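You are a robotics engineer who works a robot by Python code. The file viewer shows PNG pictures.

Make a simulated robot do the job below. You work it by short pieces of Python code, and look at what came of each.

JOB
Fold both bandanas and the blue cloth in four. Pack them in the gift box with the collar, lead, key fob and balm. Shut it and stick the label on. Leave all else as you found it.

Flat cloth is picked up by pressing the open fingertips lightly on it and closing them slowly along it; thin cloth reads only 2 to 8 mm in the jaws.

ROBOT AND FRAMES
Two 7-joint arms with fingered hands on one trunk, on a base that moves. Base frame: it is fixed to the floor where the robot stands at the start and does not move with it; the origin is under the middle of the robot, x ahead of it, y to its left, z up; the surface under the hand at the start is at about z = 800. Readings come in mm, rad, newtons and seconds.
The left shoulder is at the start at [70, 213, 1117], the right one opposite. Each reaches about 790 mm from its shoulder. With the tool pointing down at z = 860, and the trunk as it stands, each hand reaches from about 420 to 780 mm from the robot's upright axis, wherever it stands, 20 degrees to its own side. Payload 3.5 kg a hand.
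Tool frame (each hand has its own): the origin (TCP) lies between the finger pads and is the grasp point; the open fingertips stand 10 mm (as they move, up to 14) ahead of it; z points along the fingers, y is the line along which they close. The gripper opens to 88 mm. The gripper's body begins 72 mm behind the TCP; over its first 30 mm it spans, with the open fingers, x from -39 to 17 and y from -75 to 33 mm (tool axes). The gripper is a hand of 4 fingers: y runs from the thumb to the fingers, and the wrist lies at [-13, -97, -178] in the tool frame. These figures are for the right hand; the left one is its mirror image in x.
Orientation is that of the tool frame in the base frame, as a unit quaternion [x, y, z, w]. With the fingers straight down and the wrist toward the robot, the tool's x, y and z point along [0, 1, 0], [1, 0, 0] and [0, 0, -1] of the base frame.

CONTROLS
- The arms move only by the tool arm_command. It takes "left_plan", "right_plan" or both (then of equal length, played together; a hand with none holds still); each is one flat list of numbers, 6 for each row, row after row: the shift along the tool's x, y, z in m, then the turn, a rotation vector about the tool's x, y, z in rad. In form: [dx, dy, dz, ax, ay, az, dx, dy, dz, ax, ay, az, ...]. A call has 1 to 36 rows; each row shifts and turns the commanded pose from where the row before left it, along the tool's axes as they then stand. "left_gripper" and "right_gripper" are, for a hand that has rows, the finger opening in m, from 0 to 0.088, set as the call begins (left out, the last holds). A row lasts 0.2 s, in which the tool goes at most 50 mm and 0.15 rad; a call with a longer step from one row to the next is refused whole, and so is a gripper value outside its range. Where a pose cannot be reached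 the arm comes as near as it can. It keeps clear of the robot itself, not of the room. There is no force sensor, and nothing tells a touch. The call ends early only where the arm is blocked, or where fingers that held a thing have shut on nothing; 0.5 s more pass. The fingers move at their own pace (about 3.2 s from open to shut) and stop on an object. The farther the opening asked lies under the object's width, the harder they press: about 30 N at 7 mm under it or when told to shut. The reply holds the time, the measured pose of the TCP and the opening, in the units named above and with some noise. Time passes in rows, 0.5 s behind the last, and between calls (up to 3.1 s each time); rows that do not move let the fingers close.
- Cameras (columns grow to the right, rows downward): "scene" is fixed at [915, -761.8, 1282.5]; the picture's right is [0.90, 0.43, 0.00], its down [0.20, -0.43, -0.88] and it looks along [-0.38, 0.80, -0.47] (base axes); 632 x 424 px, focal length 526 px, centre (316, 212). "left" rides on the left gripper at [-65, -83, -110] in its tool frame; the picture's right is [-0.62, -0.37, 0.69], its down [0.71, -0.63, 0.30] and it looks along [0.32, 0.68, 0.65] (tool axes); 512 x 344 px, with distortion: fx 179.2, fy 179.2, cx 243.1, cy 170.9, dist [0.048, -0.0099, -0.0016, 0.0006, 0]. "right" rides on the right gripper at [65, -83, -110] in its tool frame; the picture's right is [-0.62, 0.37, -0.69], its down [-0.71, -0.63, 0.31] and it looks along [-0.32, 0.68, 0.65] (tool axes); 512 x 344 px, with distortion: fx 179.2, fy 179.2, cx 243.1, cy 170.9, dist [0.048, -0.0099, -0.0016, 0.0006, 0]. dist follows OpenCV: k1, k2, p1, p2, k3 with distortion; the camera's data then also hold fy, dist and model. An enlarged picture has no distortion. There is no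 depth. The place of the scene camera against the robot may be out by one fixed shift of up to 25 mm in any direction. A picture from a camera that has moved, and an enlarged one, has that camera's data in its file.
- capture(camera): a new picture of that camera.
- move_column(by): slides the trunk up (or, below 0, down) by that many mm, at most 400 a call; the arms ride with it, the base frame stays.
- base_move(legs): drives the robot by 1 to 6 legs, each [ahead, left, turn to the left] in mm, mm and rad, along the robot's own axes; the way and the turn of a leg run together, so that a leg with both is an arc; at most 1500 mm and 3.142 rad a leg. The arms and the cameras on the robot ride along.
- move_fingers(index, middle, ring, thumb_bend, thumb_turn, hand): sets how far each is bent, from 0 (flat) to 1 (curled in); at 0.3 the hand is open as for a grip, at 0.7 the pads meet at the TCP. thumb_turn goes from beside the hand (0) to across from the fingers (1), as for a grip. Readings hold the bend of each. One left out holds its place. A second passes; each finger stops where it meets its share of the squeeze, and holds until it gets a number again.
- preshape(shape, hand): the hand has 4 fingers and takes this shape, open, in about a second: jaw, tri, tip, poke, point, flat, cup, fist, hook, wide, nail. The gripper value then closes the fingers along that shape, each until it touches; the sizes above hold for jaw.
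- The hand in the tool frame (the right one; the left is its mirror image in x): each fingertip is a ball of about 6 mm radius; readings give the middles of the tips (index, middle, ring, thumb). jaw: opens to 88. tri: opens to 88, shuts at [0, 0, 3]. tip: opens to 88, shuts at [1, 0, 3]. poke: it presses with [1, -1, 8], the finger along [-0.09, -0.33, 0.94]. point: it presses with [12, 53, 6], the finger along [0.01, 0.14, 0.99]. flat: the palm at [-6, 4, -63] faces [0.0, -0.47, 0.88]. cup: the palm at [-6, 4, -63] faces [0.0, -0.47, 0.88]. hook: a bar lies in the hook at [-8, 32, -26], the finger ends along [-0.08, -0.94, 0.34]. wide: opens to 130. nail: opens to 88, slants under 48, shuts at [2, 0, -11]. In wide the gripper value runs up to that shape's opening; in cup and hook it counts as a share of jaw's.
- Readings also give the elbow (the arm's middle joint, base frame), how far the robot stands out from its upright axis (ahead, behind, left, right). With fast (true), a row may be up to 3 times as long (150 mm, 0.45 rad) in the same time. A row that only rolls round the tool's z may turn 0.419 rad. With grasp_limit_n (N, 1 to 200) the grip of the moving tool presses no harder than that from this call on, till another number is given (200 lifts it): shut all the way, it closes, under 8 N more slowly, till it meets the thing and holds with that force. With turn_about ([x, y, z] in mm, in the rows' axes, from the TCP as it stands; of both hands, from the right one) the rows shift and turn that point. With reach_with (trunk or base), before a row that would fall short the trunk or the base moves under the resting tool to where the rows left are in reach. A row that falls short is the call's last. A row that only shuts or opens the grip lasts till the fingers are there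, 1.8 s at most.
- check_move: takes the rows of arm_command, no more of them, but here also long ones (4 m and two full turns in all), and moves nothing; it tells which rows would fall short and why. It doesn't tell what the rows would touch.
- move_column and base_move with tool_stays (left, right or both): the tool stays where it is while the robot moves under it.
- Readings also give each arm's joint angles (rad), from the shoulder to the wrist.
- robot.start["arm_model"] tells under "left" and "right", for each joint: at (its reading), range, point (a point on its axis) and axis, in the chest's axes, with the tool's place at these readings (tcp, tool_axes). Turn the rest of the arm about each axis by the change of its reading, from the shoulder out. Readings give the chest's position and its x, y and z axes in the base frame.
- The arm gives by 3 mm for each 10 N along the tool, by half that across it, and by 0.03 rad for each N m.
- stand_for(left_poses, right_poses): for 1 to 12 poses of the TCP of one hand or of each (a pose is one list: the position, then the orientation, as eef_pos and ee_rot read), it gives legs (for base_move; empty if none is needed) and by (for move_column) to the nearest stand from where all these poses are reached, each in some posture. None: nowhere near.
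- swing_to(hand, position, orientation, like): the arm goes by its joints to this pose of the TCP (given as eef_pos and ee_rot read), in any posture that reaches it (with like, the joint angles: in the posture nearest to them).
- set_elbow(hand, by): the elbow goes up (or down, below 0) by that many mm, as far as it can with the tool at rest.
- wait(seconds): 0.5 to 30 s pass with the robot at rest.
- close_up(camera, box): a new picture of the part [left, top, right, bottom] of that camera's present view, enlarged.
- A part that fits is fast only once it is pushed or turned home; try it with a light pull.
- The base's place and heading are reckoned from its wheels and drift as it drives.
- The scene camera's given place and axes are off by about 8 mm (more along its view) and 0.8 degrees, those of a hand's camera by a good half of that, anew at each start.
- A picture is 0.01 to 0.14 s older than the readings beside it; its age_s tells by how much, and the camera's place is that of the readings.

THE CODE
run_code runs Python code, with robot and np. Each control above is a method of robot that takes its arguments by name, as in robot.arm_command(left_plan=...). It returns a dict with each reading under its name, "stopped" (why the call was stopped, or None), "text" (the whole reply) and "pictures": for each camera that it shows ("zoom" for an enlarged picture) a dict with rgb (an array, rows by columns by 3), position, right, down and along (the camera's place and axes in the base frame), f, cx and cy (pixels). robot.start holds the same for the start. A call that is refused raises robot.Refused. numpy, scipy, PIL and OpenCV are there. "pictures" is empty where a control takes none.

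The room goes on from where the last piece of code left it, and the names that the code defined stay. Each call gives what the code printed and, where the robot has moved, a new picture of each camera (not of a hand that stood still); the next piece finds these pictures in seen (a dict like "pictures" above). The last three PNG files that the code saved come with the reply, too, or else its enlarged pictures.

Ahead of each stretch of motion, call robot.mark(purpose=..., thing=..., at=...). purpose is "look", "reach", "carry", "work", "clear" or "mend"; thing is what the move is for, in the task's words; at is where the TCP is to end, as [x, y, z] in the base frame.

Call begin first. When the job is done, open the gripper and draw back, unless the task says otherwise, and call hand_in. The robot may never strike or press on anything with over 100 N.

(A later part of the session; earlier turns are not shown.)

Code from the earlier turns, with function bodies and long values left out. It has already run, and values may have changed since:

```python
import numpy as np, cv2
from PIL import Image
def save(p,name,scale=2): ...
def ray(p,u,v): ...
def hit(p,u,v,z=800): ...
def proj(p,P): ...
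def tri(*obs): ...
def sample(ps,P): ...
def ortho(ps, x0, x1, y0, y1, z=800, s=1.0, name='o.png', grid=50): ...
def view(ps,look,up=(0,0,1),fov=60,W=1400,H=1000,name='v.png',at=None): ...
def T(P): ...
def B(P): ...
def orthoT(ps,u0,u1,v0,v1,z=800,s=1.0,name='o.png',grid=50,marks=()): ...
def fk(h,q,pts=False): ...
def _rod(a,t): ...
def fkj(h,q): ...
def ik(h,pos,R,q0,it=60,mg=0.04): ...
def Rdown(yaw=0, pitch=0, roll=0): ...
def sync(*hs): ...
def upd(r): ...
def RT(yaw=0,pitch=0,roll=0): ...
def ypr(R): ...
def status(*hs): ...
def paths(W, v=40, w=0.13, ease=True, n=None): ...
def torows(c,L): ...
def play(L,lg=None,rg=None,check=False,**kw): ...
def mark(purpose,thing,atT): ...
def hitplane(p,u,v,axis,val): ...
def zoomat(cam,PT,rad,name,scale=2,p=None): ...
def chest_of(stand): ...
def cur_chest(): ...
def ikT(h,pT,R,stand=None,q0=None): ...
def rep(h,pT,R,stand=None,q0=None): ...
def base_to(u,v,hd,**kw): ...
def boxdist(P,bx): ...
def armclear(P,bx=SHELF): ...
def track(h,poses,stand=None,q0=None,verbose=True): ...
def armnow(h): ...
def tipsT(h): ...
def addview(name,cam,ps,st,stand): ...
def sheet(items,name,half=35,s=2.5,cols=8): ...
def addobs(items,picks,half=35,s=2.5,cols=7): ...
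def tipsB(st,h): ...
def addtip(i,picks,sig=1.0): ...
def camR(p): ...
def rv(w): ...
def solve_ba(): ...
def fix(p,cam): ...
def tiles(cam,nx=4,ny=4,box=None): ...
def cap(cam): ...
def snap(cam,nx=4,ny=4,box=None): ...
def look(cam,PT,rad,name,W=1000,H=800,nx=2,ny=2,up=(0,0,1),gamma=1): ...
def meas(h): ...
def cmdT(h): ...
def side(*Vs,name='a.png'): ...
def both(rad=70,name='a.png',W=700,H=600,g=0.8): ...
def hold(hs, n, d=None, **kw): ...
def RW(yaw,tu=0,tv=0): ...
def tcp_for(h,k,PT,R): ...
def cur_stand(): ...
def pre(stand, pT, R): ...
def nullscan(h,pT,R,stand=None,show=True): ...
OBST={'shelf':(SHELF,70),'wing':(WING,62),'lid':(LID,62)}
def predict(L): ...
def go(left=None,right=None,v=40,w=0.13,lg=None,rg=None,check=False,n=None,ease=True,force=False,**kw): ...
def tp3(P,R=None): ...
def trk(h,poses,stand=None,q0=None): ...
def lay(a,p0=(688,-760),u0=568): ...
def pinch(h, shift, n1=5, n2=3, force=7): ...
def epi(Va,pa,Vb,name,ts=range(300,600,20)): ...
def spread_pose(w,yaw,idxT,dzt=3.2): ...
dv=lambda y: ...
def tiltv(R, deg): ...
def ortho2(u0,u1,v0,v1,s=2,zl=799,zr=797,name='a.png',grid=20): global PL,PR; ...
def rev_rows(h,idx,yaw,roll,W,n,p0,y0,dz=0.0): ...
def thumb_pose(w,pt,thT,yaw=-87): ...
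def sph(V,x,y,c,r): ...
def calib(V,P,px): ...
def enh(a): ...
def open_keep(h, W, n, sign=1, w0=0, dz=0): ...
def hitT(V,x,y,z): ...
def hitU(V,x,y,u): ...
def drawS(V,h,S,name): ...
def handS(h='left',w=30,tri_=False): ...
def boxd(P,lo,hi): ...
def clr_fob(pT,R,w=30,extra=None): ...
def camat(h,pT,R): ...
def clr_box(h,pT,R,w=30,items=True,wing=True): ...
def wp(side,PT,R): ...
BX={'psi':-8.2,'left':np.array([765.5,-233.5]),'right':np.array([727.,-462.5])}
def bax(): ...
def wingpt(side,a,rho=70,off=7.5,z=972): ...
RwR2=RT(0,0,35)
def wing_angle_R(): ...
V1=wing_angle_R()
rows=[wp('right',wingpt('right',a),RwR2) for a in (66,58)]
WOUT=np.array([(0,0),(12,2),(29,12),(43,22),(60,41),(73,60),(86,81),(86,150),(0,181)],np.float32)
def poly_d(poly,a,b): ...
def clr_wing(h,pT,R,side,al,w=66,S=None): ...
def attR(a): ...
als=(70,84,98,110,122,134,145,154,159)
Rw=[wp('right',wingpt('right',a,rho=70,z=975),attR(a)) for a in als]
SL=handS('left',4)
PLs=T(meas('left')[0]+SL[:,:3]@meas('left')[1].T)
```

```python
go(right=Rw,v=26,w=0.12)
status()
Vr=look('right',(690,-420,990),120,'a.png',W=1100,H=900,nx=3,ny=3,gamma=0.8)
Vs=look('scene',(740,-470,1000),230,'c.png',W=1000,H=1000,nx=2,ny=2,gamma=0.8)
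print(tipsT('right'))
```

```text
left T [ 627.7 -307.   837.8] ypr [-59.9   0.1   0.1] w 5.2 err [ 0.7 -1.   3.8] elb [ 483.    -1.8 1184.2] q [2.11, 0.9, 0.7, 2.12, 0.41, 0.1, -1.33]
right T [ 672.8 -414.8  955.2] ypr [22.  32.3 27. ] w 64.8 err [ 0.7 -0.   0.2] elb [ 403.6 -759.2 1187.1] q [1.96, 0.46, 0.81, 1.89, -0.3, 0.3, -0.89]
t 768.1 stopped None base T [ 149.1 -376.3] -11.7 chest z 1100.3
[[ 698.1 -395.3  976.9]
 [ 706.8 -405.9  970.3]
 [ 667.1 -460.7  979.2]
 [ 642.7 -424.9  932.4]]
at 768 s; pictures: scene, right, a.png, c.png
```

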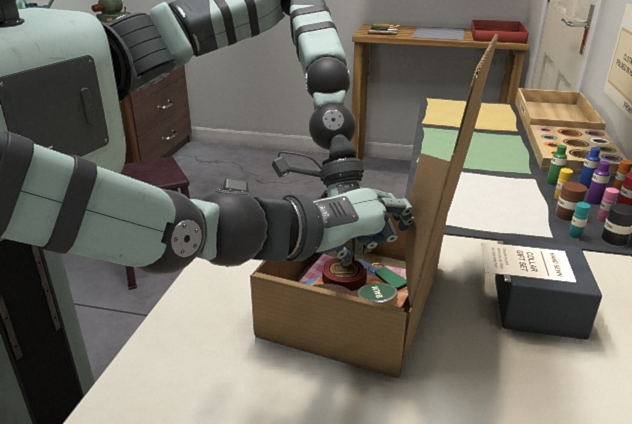

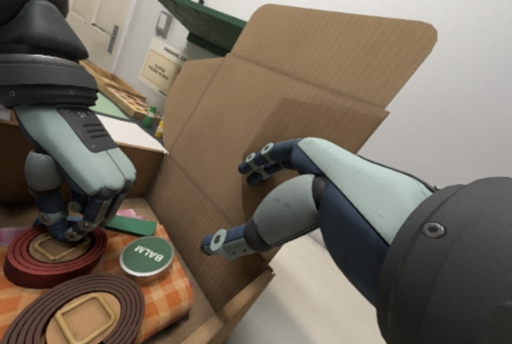

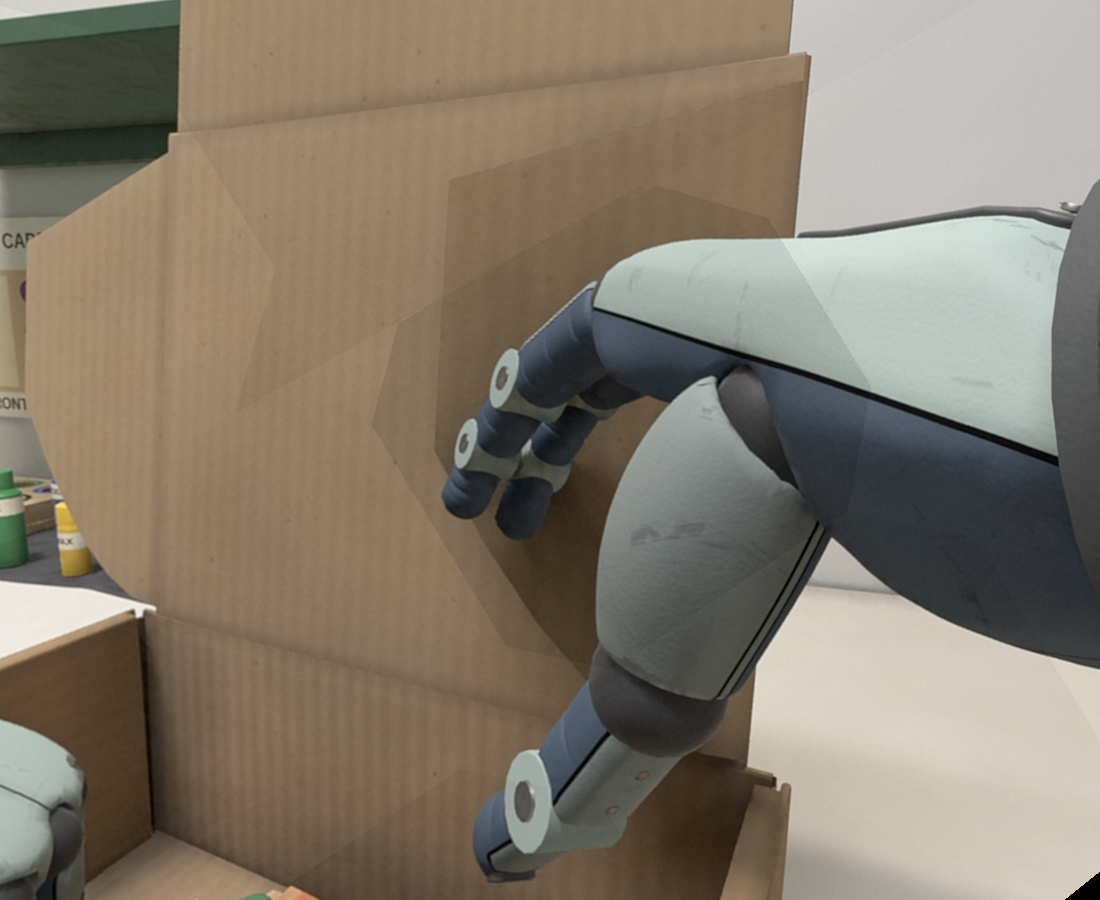

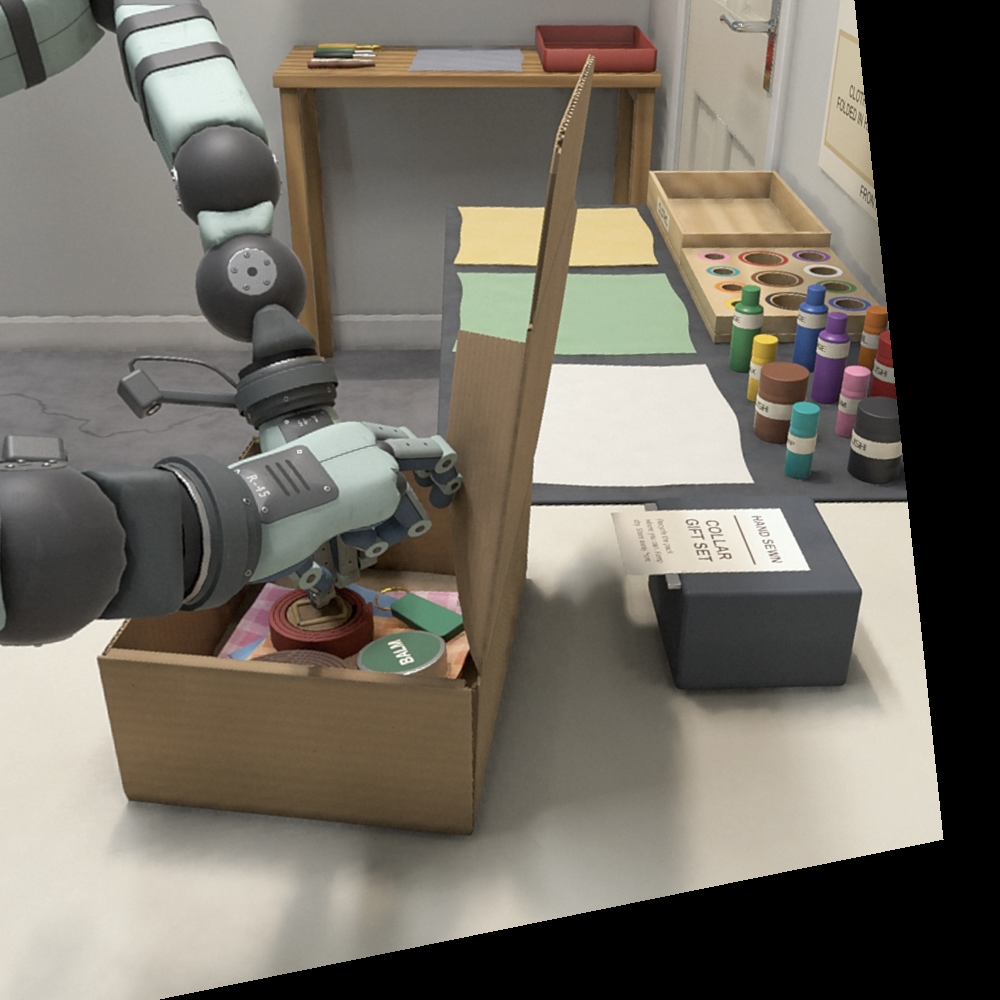

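```python
A,Bb=bax();p,R=Rw[-1]
d=np.r_[11*A+1.5*Bb,0]
play({'right':[(B(p+d*0.6),R),(B(p+d),R),(B(p+d),R)]})
V1=look('scene',(740,-470,1000),230,'b.png',W=1000,H=1000,nx=2,ny=2,gamma=0.8)
als=(154,140,122,104,88,74,66)
go(right=[wp('right',wingpt('right',a,rho=70,z=975),attR(a)) for a in als],v=28,w=0.13)
status()
Vr=look('right',(670,-460,990),110,'a.png',W=1100,H=900,nx=3,ny=3,gamma=0.8)
Vs=look('scene',(740,-470,1000),230,'c.png',W=1000,H=1000,nx=2,ny=2,gamma=0.8)
print(tipsT('right'))
```

```text
left T [ 628.2 -307.9  838.2] ypr [-59.9   0.3   0.1] w 4.4 err [ 1.2 -1.9  4.2] elb [ 483.7   -3.  1183.1] q [2.11, 0.9, 0.7, 2.11, 0.41, 0.1, -1.33]
right T [ 617.1 -495.5  974.5] ypr [-0.1  0.2 35.1] w 68.0 err [ 0.5 -0.2  0.7] elb [ 336.8 -785.9 1257.1] q [2.31, 0.61, 0.81, 2.07, 0.3, 0.08, -0.11]
t 771.3 stopped None base T [ 149.2 -376.3] -11.7 chest z 1099.8
[[ 655.9 -487.5  975.4]
 [ 655.1 -499.4  966.7]
 [ 610.8 -540.  1000.7]
 [ 578.1 -493.2  972.3]]
at 771 s; pictures: scene, right, b.png, a.png, c.png
```

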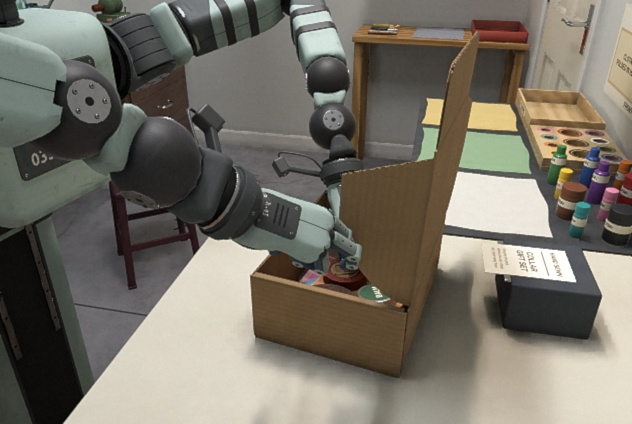

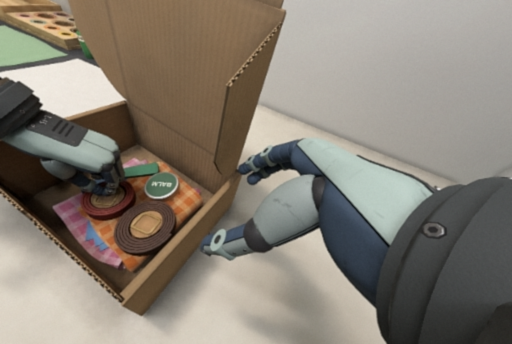

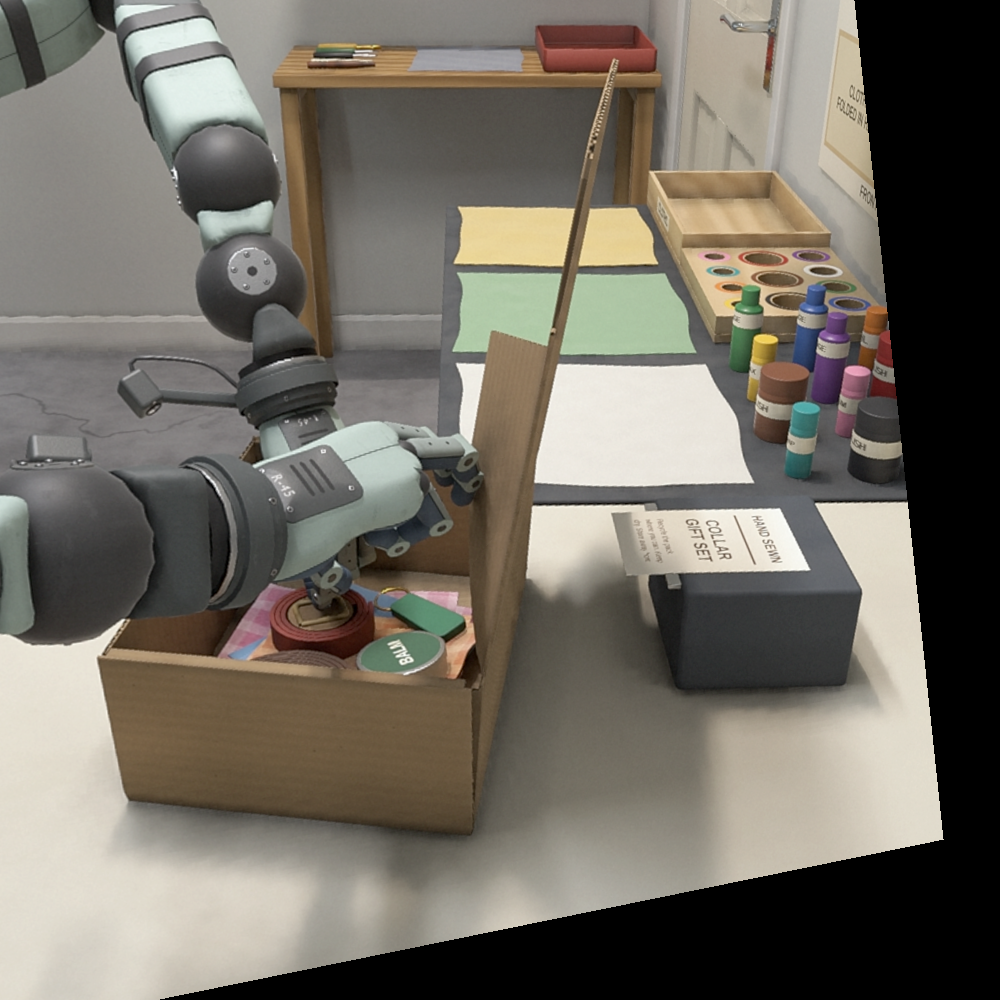

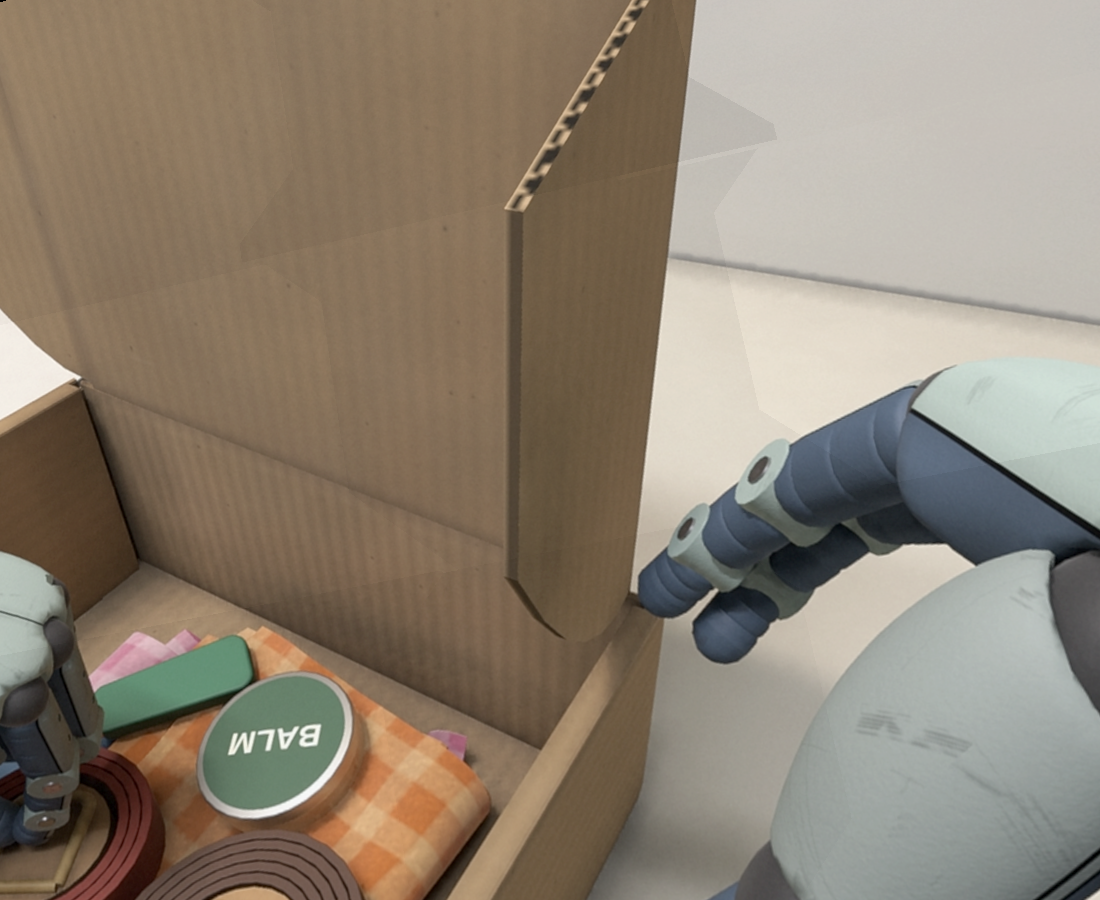

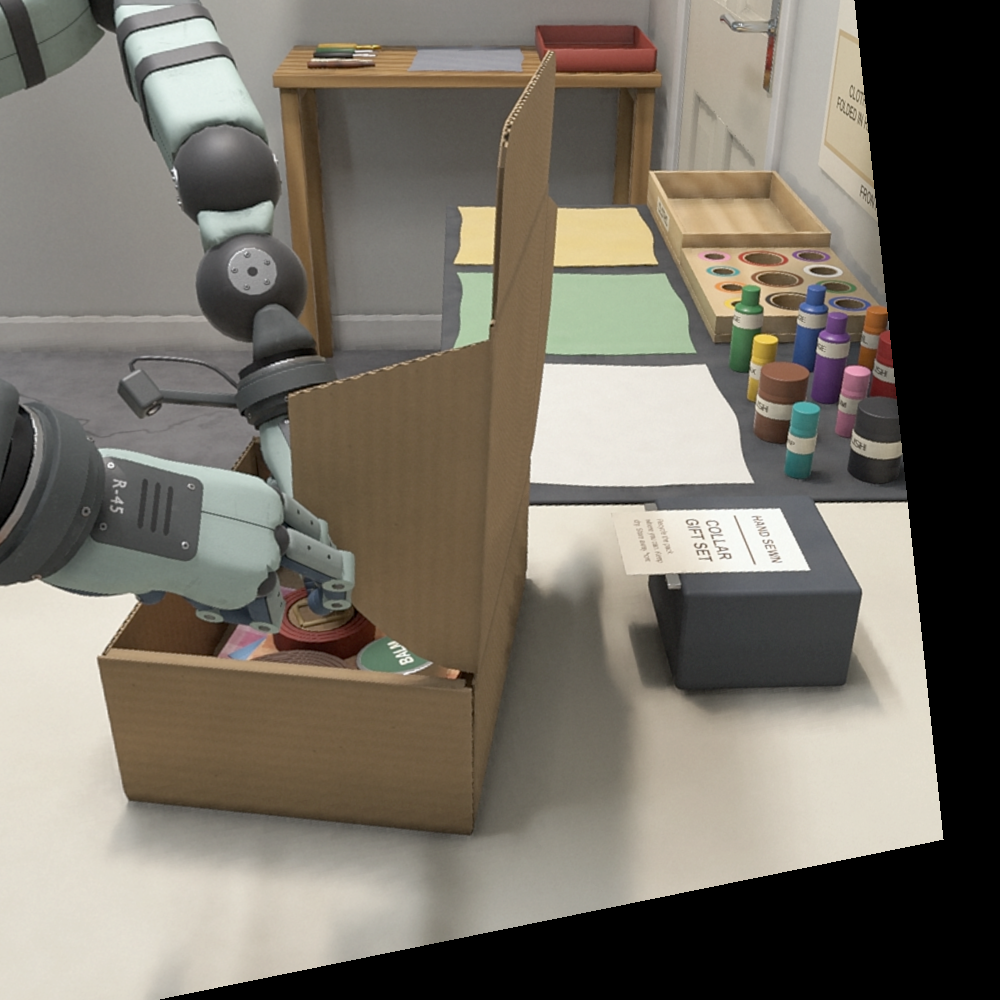

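```python
X,res=tri((Vr,515,210),(Vs,290,395));print('wing outer top',T(X).round(1),res)
print('by height',hitT(Vr,515,210,1054).round(1),hitT(Vr,513,579,984).round(1))
for n,(x,y,z) in {'hinge R':(632,597,897.5),'wall inner top pt':(470,860,897.5),'wall inner top back':(628,610,897.5),'wall outer top pt':(500,898,897.5),'BR outer top':(662,620,897.5),'hinge L':(88,383,897.5)}.items(): print(n,hitT(Vr,x,y,z).round(1))
for n,(x,y,z) in {'FR top':(101,657,898),'FR bottom':(128,799,797),'BR bottom':(473,832,797),'BR top':(474,688,898),'crease top':(490,341,1079),'wing top':(290,395,1054)}.items(): print(n,(hitT(Vs,x,y,z)).round(1))
```

```text
wing outer top [ 647.1 -462.6 1050.3] [0.3, 0.3]
by height [ 638.3 -466.1 1054. ] [ 639.6 -463.5  984. ]
hinge R [ 722.5 -468.1  897.5]
wall inner top pt [ 630.6 -454.   897.5]
wall inner top back [ 717.1 -468.4  897.5]
wall outer top pt [ 624.6 -463.8  897.5]
BR outer top [ 716.5 -478.9  897.5]
hinge L [ 764.3 -230.4  897.5]
FR top [ 535.4 -448.3  898. ]
FR bottom [ 533.  -444.8  797. ]
BR bottom [ 725.3 -474.9  797. ]
BR top [ 726.9 -478.6  898. ]
crease top [ 735.7 -471.9 1079. ]
wing top [ 648.4 -470.  1054. ]
at 771 s; pictures: none, as the robot has not moved
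```

```python
BX['psi']=-9.5;BX['right']=np.array([722.5,-468.]);BX['left']=np.array([764.5,-233.])
def Rax(yT,zT):
    y=B(yT);z=B(zT);y=y/np.linalg.norm(y);z=z-y*(z@y);z/=np.linalg.norm(z);return np.c_[np.cross(y,z),y,z]
def lidpt(tau,phi,s,lat,off=0,h='right'):
    # point on the flap: lid tilt tau (forward +), flap fold phi, s along the flap, lat from the right hinge end, off along the outer normal
    A,Bb=bax();A=np.r_[A,0];Bb=np.r_[Bb,0];Z=np.array([0,0,1.])
    t,f=np.radians(tau),np.radians(tau+phi)
    H=np.r_[BX['right'],898] if h=='right' else np.r_[BX['left'],900]-238*Bb
    return H+lat*Bb+188*(Z*np.cos(t)-A*np.sin(t))+s*(Z*np.cos(f)-A*np.sin(f))+off*(A*np.cos(f)+Z*np.sin(f))
def Rflap(p,g=25):
    A,Bb=bax();A=np.r_[A,0];Bb=np.r_[Bb,0];Z=np.array([0,0,1.]);p=np.radians(p);g=np.radians(g)
    return Rax(A*np.cos(p)+Z*np.sin(p),np.cos(g)*(A*np.sin(p)-Z*np.cos(p))+np.sin(g)*Bb)
print(ypr(Rflap(40)),ypr(RT(-9.5,40,25)))
for nm,pt in {'top R':lidpt(-4,0,92,30),'top L':lidpt(-4,0,92,208),'corner':lidpt(-4,0,0,0)}.items(): print(nm,pt.round(),proj(Vs,(B(pt+[3,-2,0]))[None]).round())
G=lambda phi,s=74:lidpt(-4,phi,s,62)
Rw=[((600,-500,1060),RT(-3,0,32)),((640,-465,1180),RT(-7,0,27)),(G(0,125)+[-25,-8,0],Rflap(2)),(G(0,112),Rflap(0))]
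go(right=Rw,v=40,check=True)
q=trk('right',Rw+[(G(0),Rflap(0))]+[(G(f),Rflap(p)) for f,p in ((25,19),(50,40),(75,58),(95,70))])
```

```text
[-9.5 40.  25. ] [-9.5 40.  25. ]
top R [ 747. -442. 1177.] [[522.  88.]]
top L [ 776. -266. 1177.] [[563.  24.]]
corner [ 735. -470. 1086.] [[496. 327.]]
right {'shelf': 142, 'wing': 216, 'lid': 139} ik miss 0
10 rows: every row is in reach
   r [ 600 -500 1060] [-3. -0. 32.] OK q 2.57 0.62 0.87 2.09 0.48 -0.10 0.06 elb [ 290. -775. 1303.] j5 [ 447. -626. 1249.] {'shelf': 140, 'wing': 213, 'lid': 235} cam [ 517. -499. 1188.]
   r [ 640 -465 1180] [-7. -0. 27.] OK q 2.70 0.33 0.97 1.66 0.63 -0.46 0.14 elb [ 291. -694. 1352.] j5 [ 466. -555. 1360.] {'shelf': 172, 'wing': 242, 'lid': 221} cam [ 559. -447. 1308.]
   r [ 729. -418. 1210.] [-10.   2.  25.] OK q 2.55 -0.04 0.90 1.07 0.63 -0.66 0.09 elb [ 353. -596. 1335.] j5 [ 543. -487. 1376.] {'shelf': 218, 'wing': 254, 'lid': 166} cam [ 645. -392. 1334.]
   r [ 753. -410. 1197.] [-10.  -0.  25.] OK q 2.46 -0.14 0.84 0.88 0.61 -0.75 0.07 elb [ 376. -573. 1313.] j5 [ 572. -476. 1363.] {'shelf': 239, 'wing': 233, 'lid': 140} cam [ 674. -384. 1324.]
   r [ 751. -410. 1159.] [-10.  -0.  25.] OK q 2.44 -0.08 0.88 1.05 0.60 -0.60 0.10 elb [ 378. -591. 1313.] j5 [ 571. -481. 1335.] {'shelf': 239, 'wing': 200, 'lid': 114} cam [ 671. -384. 1287.]
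   r [ 720. -405. 1155.] [-9. 19. 25.] OK q 2.58 0.07 0.95 1.59 0.56 -0.01 0.19 elb [ 339. -628. 1343.] j5 [ 503. -481. 1306.] {'shelf': 234, 'wing': 200, 'lid': 118} cam [ 603. -373. 1248.]
   r [ 693. -400. 1137.] [-9. 40. 25.] OK q 2.63 0.05 0.91 1.95 0.59 0.61 0.31 elb [ 329. -618. 1350.] j5 [ 456. -467. 1245.] {'shelf': 233, 'wing': 212, 'lid': 162} cam [ 552. -364. 1181.]
   r [ 677. -397. 1110.] [-10.  58.  25.] OK q 2.49 -0.11 0.93 2.07 0.98 1.15 0.63 elb [ 369. -578. 1321.] j5 [ 440. -434. 1167.] {'shelf': 237, 'wing': 221, 'lid': 206} cam [ 529. -360. 1107.]
   r [ 673. -397. 1084.] [-9. 70. 25.] OK q 1.97 0.04 1.22 2.00 1.42 1.68 0.48 elb [ 445. -636. 1205.] j5 [ 463. -433. 1114.] {'shelf': 214, 'wing': 228, 'lid': 227} cam [ 529. -360. 1050.]
at 771 s; pictures: scene
```

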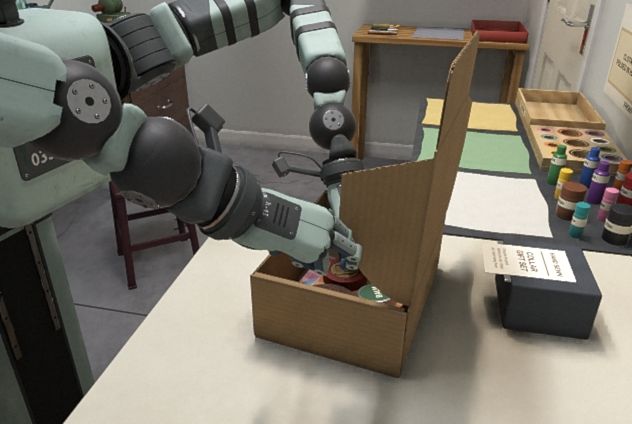

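```python
import inspect
status()
print(Rw)
```

```text
left T [ 628.2 -307.9  838.2] ypr [-59.9   0.3   0.1] w 4.4 err [ 1.2 -1.9  4.2] elb [ 483.7   -3.  1183.1] q [2.11, 0.9, 0.7, 2.11, 0.41, 0.1, -1.33]
right T [ 617.1 -495.5  974.5] ypr [-0.1  0.2 35.1] w 68.0 err [ 0.5 -0.2  0.7] elb [ 336.8 -785.9 1257.1] q [2.31, 0.61, 0.81, 2.07, 0.3, 0.08, -0.11]
t 771.3 stopped None base T [ 149.2 -376.3] -11.7 chest z 1099.8
[((600, -500, 1060), array([[-0.1,  1. , -0.1],
       [ 0.8,  0.2,  0.5],
       [ 0.5,  0. , -0.8]])), ((640, -465, 1180), array([[-0.1,  1. , -0. ],
       [ 0.9,  0.1,  0.5],
       [ 0.5,  0. , -0.9]])), (array([ 729.3, -418.5, 1210.2]), array([[-0.1,  1. ,  0. ],
       [ 0.9,  0.1,  0.4],
       [ 0.4,  0. , -0.9]])), (array([ 753.4, -410.3, 1197.3]), array([[-0.1,  1. , -0. ],
       [ 0.9,  0.1,  0.4],
       [ 0.4,  0. , -0.9]]))]
at 771 s; pictures: none, as the robot has not moved
```

```python
V=look('scene',(680,-340,1000),330,'s1.png',W=1100,H=1000,nx=3,ny=3)
print(OBST)
print(G(0),G(0,112),G(0,92))
trk('right',Rw+[(G(0),Rflap(0))]+[(G(f),Rflap(p)) for f,p in [(25,19),(50,40),(75,58),(85,64)]])
Image.fromarray(cap('right')['rgb']).save('r1.png');Image.fromarray(cap('left')['rgb']).save('l1.png')
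```

```text
{'shelf': ((array([ -400., -1110.,  1070.]), array([ 388., -833., 1122.])), 62), 'wing': ((array([ 762., -557.,  897.]), array([ 800., -147., 1095.])), 53), 'lid': ((array([ 762., -478.,  897.]), array([ 805., -218., 1200.])), 62)}
[ 750.8 -409.9 1159.4] [ 753.4 -410.3 1197.3] [ 752.  -410.1 1177.3]
   r [ 600 -500 1060] [-3. -0. 32.] OK q 2.57 0.62 0.87 2.09 0.48 -0.10 0.06 elb [ 290. -775. 1303.] j5 [ 447. -626. 1249.] {'shelf': 140, 'wing': 213, 'lid': 235} cam [ 517. -499. 1188.]
   r [ 640 -465 1180] [-7. -0. 27.] OK q 2.70 0.33 0.97 1.66 0.63 -0.46 0.14 elb [ 291. -694. 1352.] j5 [ 466. -555. 1360.] {'shelf': 172, 'wing': 242, 'lid': 221} cam [ 559. -447. 1308.]
   r [ 729. -418. 1210.] [-10.   2.  25.] OK q 2.55 -0.04 0.90 1.07 0.63 -0.66 0.09 elb [ 353. -596. 1335.] j5 [ 543. -487. 1376.] {'shelf': 218, 'wing': 254, 'lid': 166} cam [ 645. -392. 1334.]
   r [ 753. -410. 1197.] [-10.  -0.  25.] OK q 2.46 -0.14 0.84 0.88 0.61 -0.75 0.07 elb [ 376. -573. 1313.] j5 [ 572. -476. 1363.] {'shelf': 239, 'wing': 233, 'lid': 140} cam [ 674. -384. 1324.]
   r [ 751. -410. 1159.] [-10.  -0.  25.] OK q 2.44 -0.08 0.88 1.05 0.60 -0.60 0.10 elb [ 378. -591. 1313.] j5 [ 571. -481. 1335.] {'shelf': 239, 'wing': 200, 'lid': 114} cam [ 671. -384. 1287.]
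   r [ 720. -405. 1155.] [-9. 19. 25.] OK q 2.58 0.07 0.95 1.59 0.56 -0.01 0.19 elb [ 339. -628. 1343.] j5 [ 503. -481. 1306.] {'shelf': 234, 'wing': 200, 'lid': 118} cam [ 603. -373. 1248.]
   r [ 693. -400. 1137.] [-9. 40. 25.] OK q 2.63 0.05 0.91 1.95 0.59 0.61 0.31 elb [ 329. -618. 1350.] j5 [ 456. -467. 1245.] {'shelf': 233, 'wing': 212, 'lid': 162} cam [ 552. -364. 1181.]
   r [ 677. -397. 1110.] [-10.  58.  25.] OK q 2.49 -0.11 0.93 2.07 0.98 1.15 0.63 elb [ 369. -578. 1321.] j5 [ 440. -434. 1167.] {'shelf': 237, 'wing': 221, 'lid': 206} cam [ 529. -360. 1107.]
   r [ 674. -397. 1097.] [-10.  64.  25.] OK q 2.17 -0.03 1.13 2.03 1.43 1.43 0.69 elb [ 423. -611. 1256.] j5 [ 449. -423. 1138.] {'shelf': 235, 'wing': 228, 'lid': 227} cam [ 527. -360. 1078.]
at 771 s; pictures: s1.png, r1.png, l1.png
```

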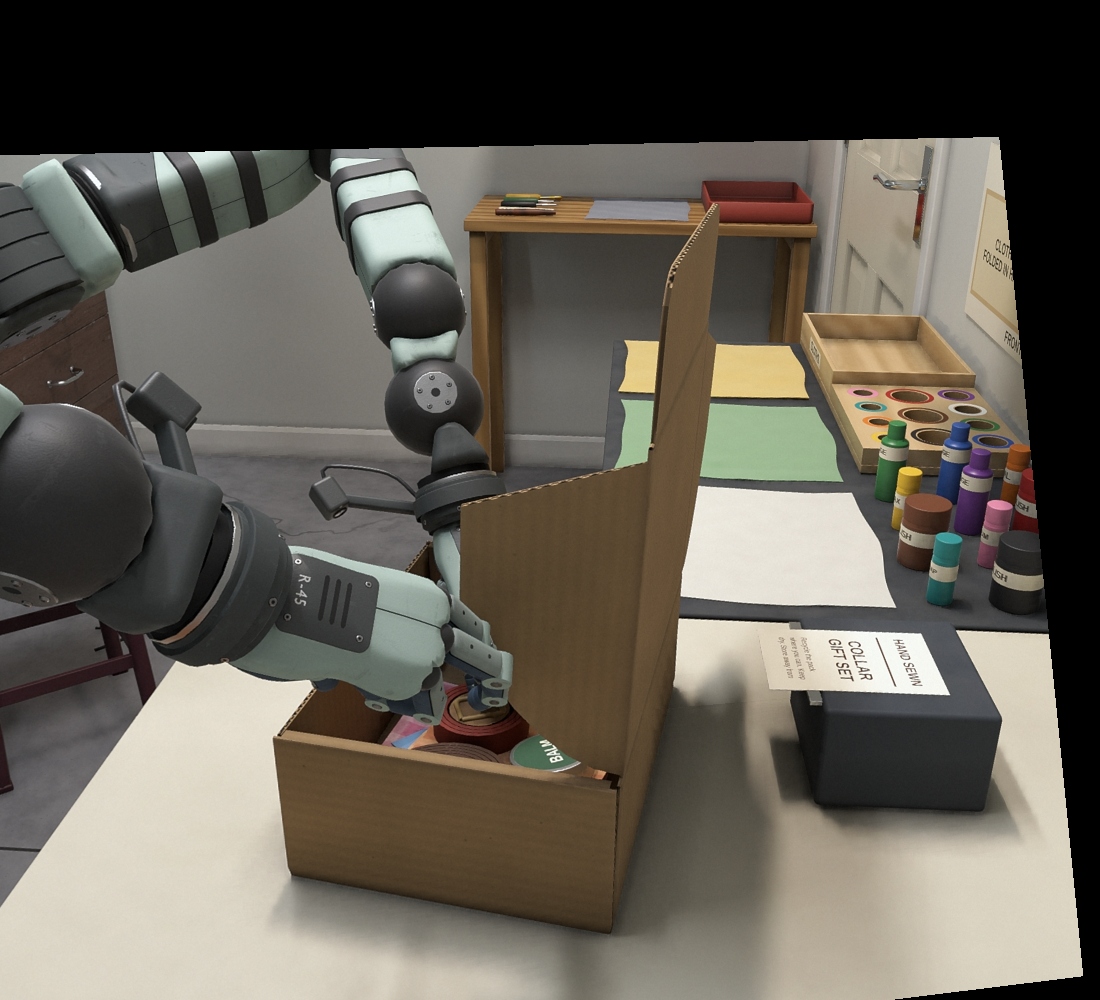

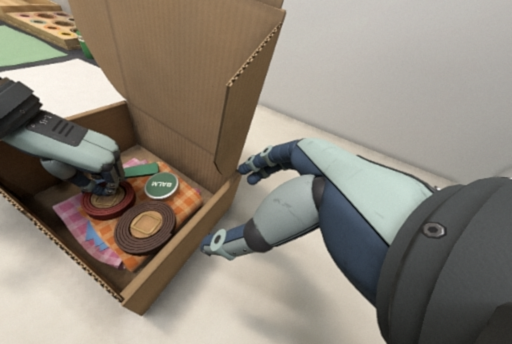

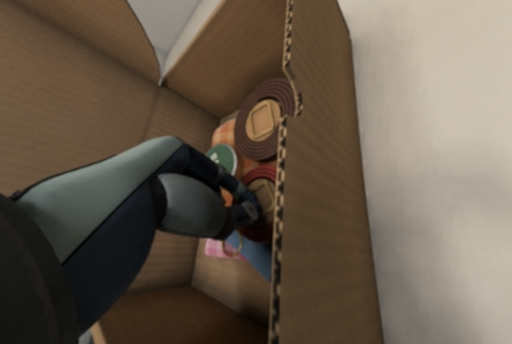

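```python
mark('reach','gift box front flap',G(0))
r=go(right=Rw,v=45,rg=50,force=True)
status()
V=look('scene',(740,-410,1170),110,'s1.png',W=1000,H=800)
V2=look('right',(750,-410,1170),110,'r1.png',W=1000,H=800)
```

```text
left T [ 628.4 -307.1  838. ] ypr [-59.9   0.3   0.1] w 4.0 err [ 1.4 -1.1  4. ] elb [ 483.7   -3.  1183.1] q [2.11, 0.9, 0.7, 2.11, 0.41, 0.1, -1.33]
right T [ 754.2 -410.5 1197.8] ypr [-9.8 -0.  25.1] w 50.0 err [ 0.8 -0.2  0.5] elb [ 376.  -572.3 1313. ] q [2.47, -0.15, 0.83, 0.87, 0.6, -0.76, 0.08]
t 774.4 stopped None base T [ 149.2 -376.3] -11.7 chest z 1099.7
at 774 s; pictures: scene, right, s1.png, r1.png
```

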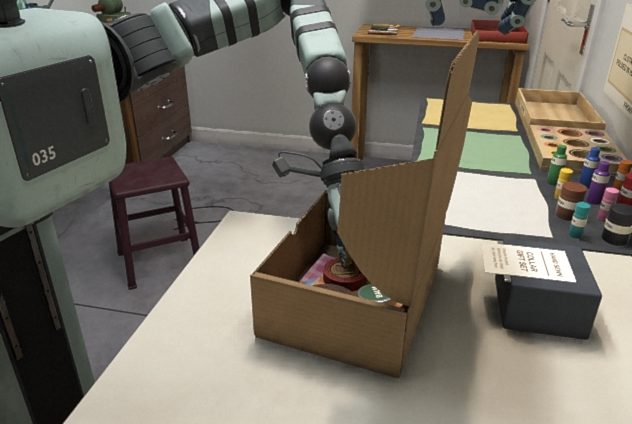

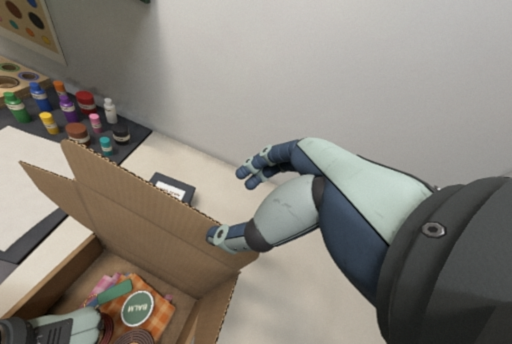

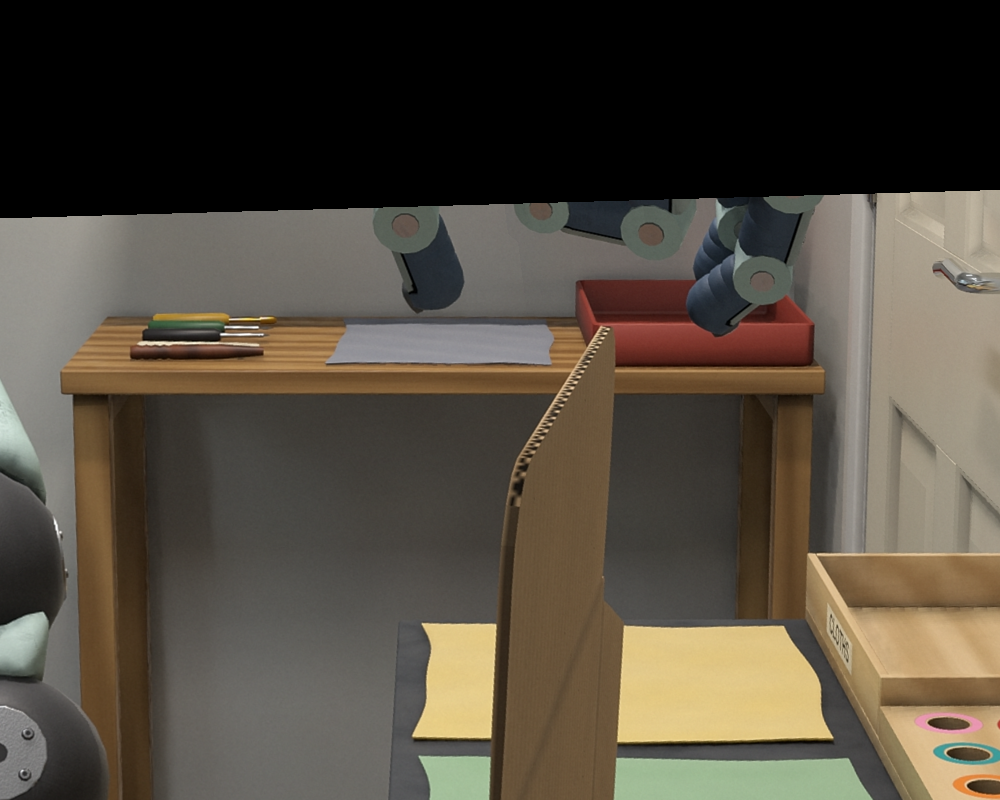

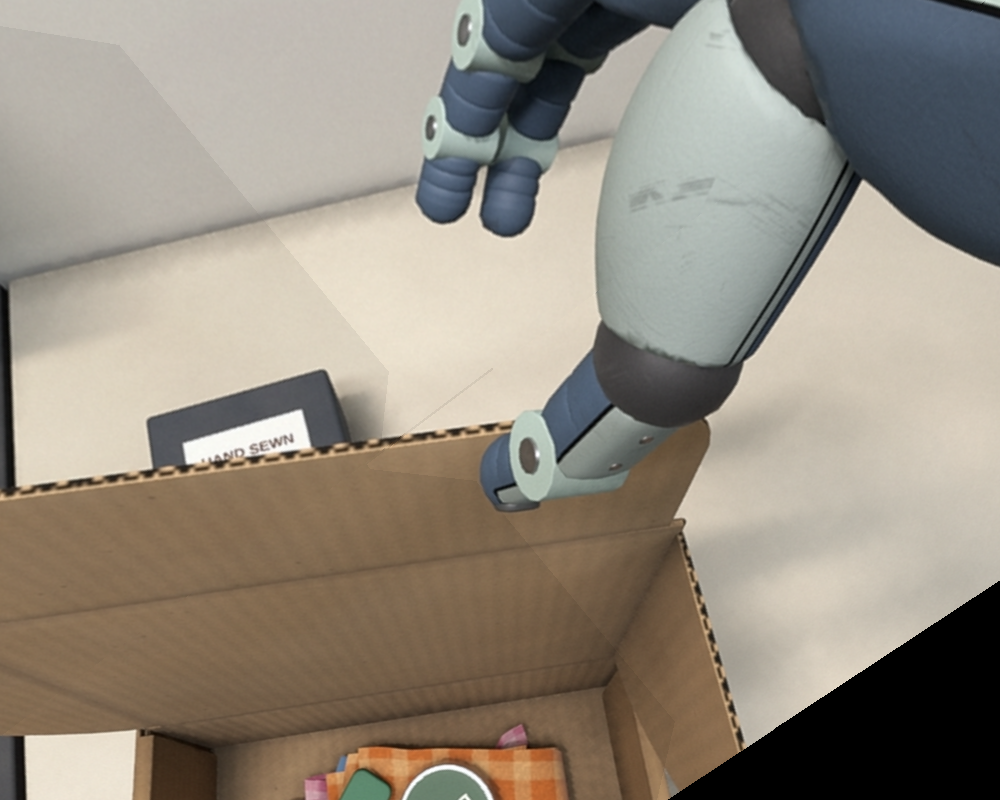

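```python
from PIL import ImageDraw
def overlay(V,pts,name,col=(255,0,0)):
    im=Image.fromarray(V['rgb']);d=ImageDraw.Draw(im)
    uv=proj(V,B(np.array(pts)))
    for x,y in uv:
        if np.isfinite(x): d.ellipse([x-3,y-3,x+3,y+3],outline=col)
    im.save(name);return uv
pts=[lidpt(-4,0,s,l) for s in (0,92) for l in (0,30,62,100,150,200,238)]+list(tipsT('right'))
print(overlay(V,pts,'s1.png').round());print(overlay(V2,pts,'r1.png').round())
```

```text
[[484. 865.]
 [505. 814.]
 [525. 765.]
 [546. 714.]
 [569. 655.]
 [590. 605.]
 [604. 571.]
 [516. 421.]
 [536. 393.]
 [555. 367.]
 [574. 339.]
 [596. 308.]
 [616. 281.]
 [628. 263.]
 [710. 273.]
 [701. 310.]
 [513. 134.]
 [421. 285.]]
[[ 695.  511.]
 [ 602.  523.]
 [ 501.  537.]
 [ 379.  553.]
 [ 215.  575.]
 [  47.  598.]
 [ -84.  616.]
 [ 779.  342.]
 [ 645.  358.]
 [ 498.  376.]
 [ 318.  398.]
 [  74.  428.]
 [-179.  459.]
 [-379.  483.]
 [ 444.  193.]
 [ 507.  211.]
 [ 749.  197.]
 [ 514.  476.]]
at 774 s; pictures: s1.png, r1.png
```

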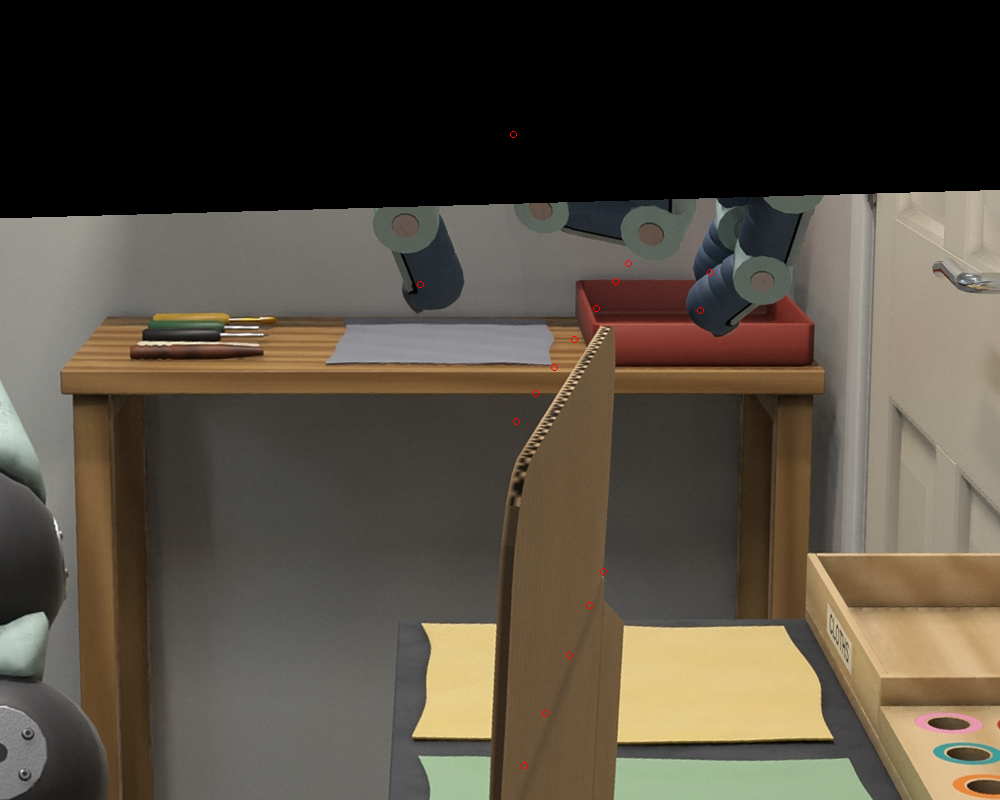

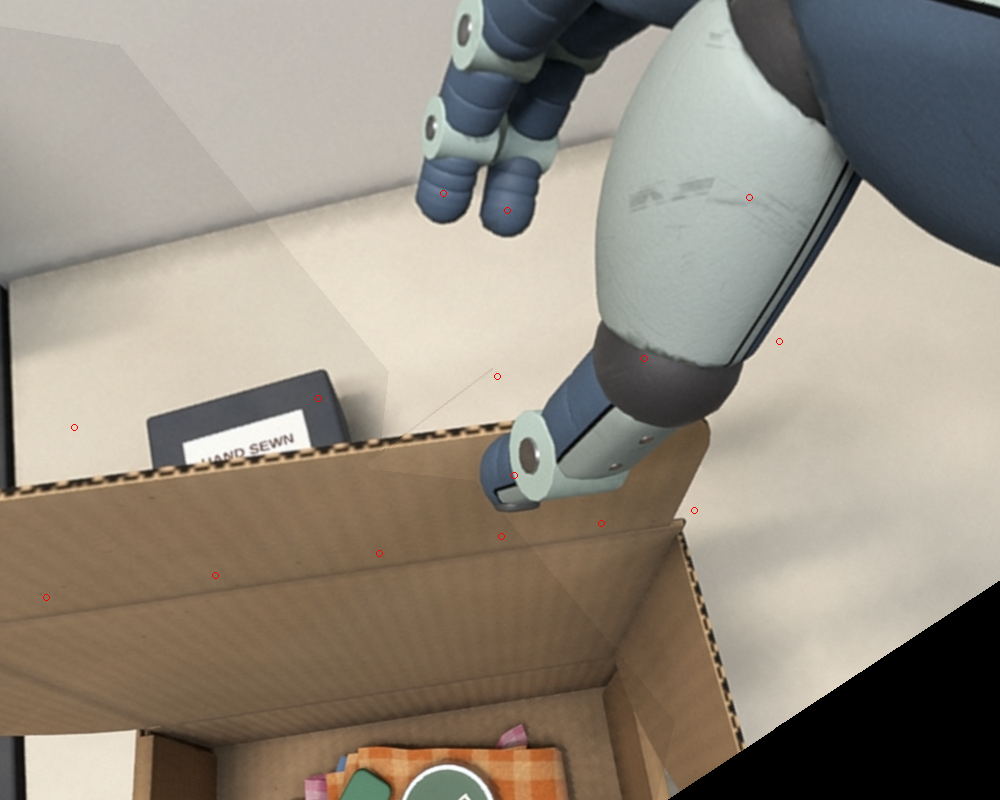

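```python
def online(Va,px,Vb,l0,l1,rng=(60,600)):
    o,d=ray(Va,*px);o=np.array(o);l0=np.array(l0,float);l1=np.array(l1,float);n=np.array([-(l1-l0)[1],(l1-l0)[0]]);n/=np.linalg.norm(n)
    ts=np.linspace(*rng,2000);P=o+ts[:,None]*d;e=np.abs((proj(Vb,P)-l0)@n);i=np.nanargmin(e);return T(P[i]).round(1)
for px in [(500,425),(300,455),(50,489)]: print('edge',online(V2,px,V,(522,462),(606,328)))
for px in [(660,526),(450,556),(50,613)]: print('crease',online(V2,px,V,(533,790),(598,615)))
X,res=tri((V2,700,421),(V,518,470));print(T(X),res)
V3=look('scene',(735,-440,1080),130,'s1.png',W=1000,H=1100,nx=3,ny=3)
overlay(V3,pts,'s1.png');
```

```text
edge [ 748.1 -409.4 1161.3]
edge [ 755.  -364.2 1160.2]
edge [ 763.7 -309.8 1159.8]
crease [ 737.  -461.1 1073.9]
crease [ 748.1 -392.4 1073.5]
crease [ 768.2 -267.7 1073. ]
[ 739.1 -453.4 1162.3] [3.8, 3.8]
at 774 s; pictures: s1.png
```

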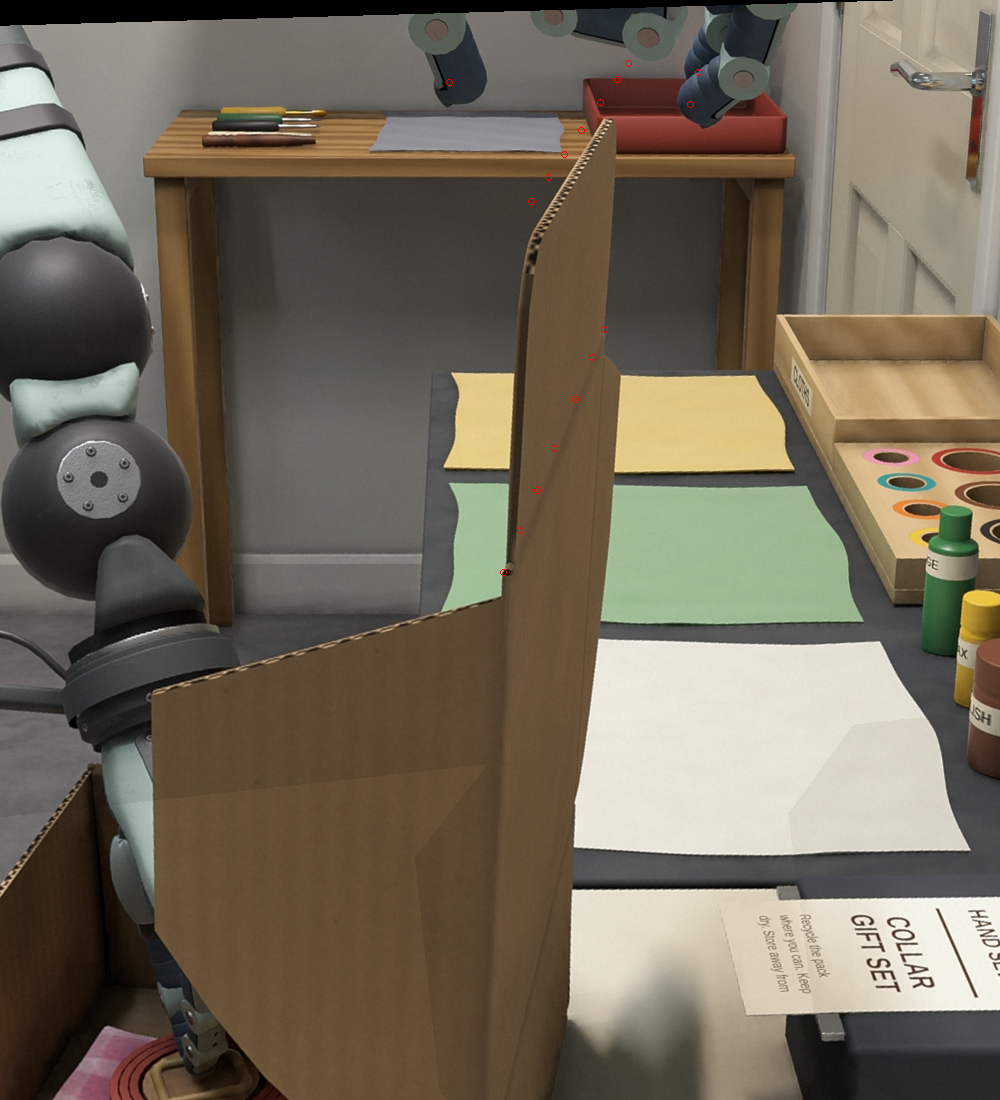

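```python
A_,B_=bax();A3=np.r_[A_,0];B3=np.r_[B_,0];Z3=np.array([0,0,1.])
CR=np.array([743.5,-409,1083.])
def G2(phi,s=67):
    f=np.radians(phi-3.3);return CR+s*(Z3*np.cos(f)-A3*np.sin(f))
print(G2(1.3))
mark('reach','gift box front flap',G2(1.3))
r=go(right=[(G2(1.3)+[0,0,22],Rflap(0)),(G2(1.3),Rflap(0))],v=16,rg=26,force=True)
status()
V3=look('scene',(740,-420,1130),100,'s1.png',W=900,H=900)
V2=look('right',(746,-410,1150),80,'r1.png',W=900,H=700)
```

```text
[ 745.8 -409.4 1150. ]
left T [ 628.4 -307.1  838.2] ypr [-59.9   0.3   0.1] w 4.4 err [ 1.4 -1.1  4.2] elb [ 483.7   -3.  1183.1] q [2.11, 0.9, 0.7, 2.11, 0.41, 0.1, -1.33]
right T [ 745.8 -409.7 1150. ] ypr [-9.8 -0.1 25.2] w 24.0 err [ 0.  -0.3  0. ] elb [ 375.  -598.9 1315. ] q [2.46, -0.06, 0.89, 1.12, 0.59, -0.55, 0.12]
t 776.0 stopped None base T [ 149.2 -376.3] -11.7 chest z 1099.7
at 776 s; pictures: scene, right, s1.png, r1.png
```

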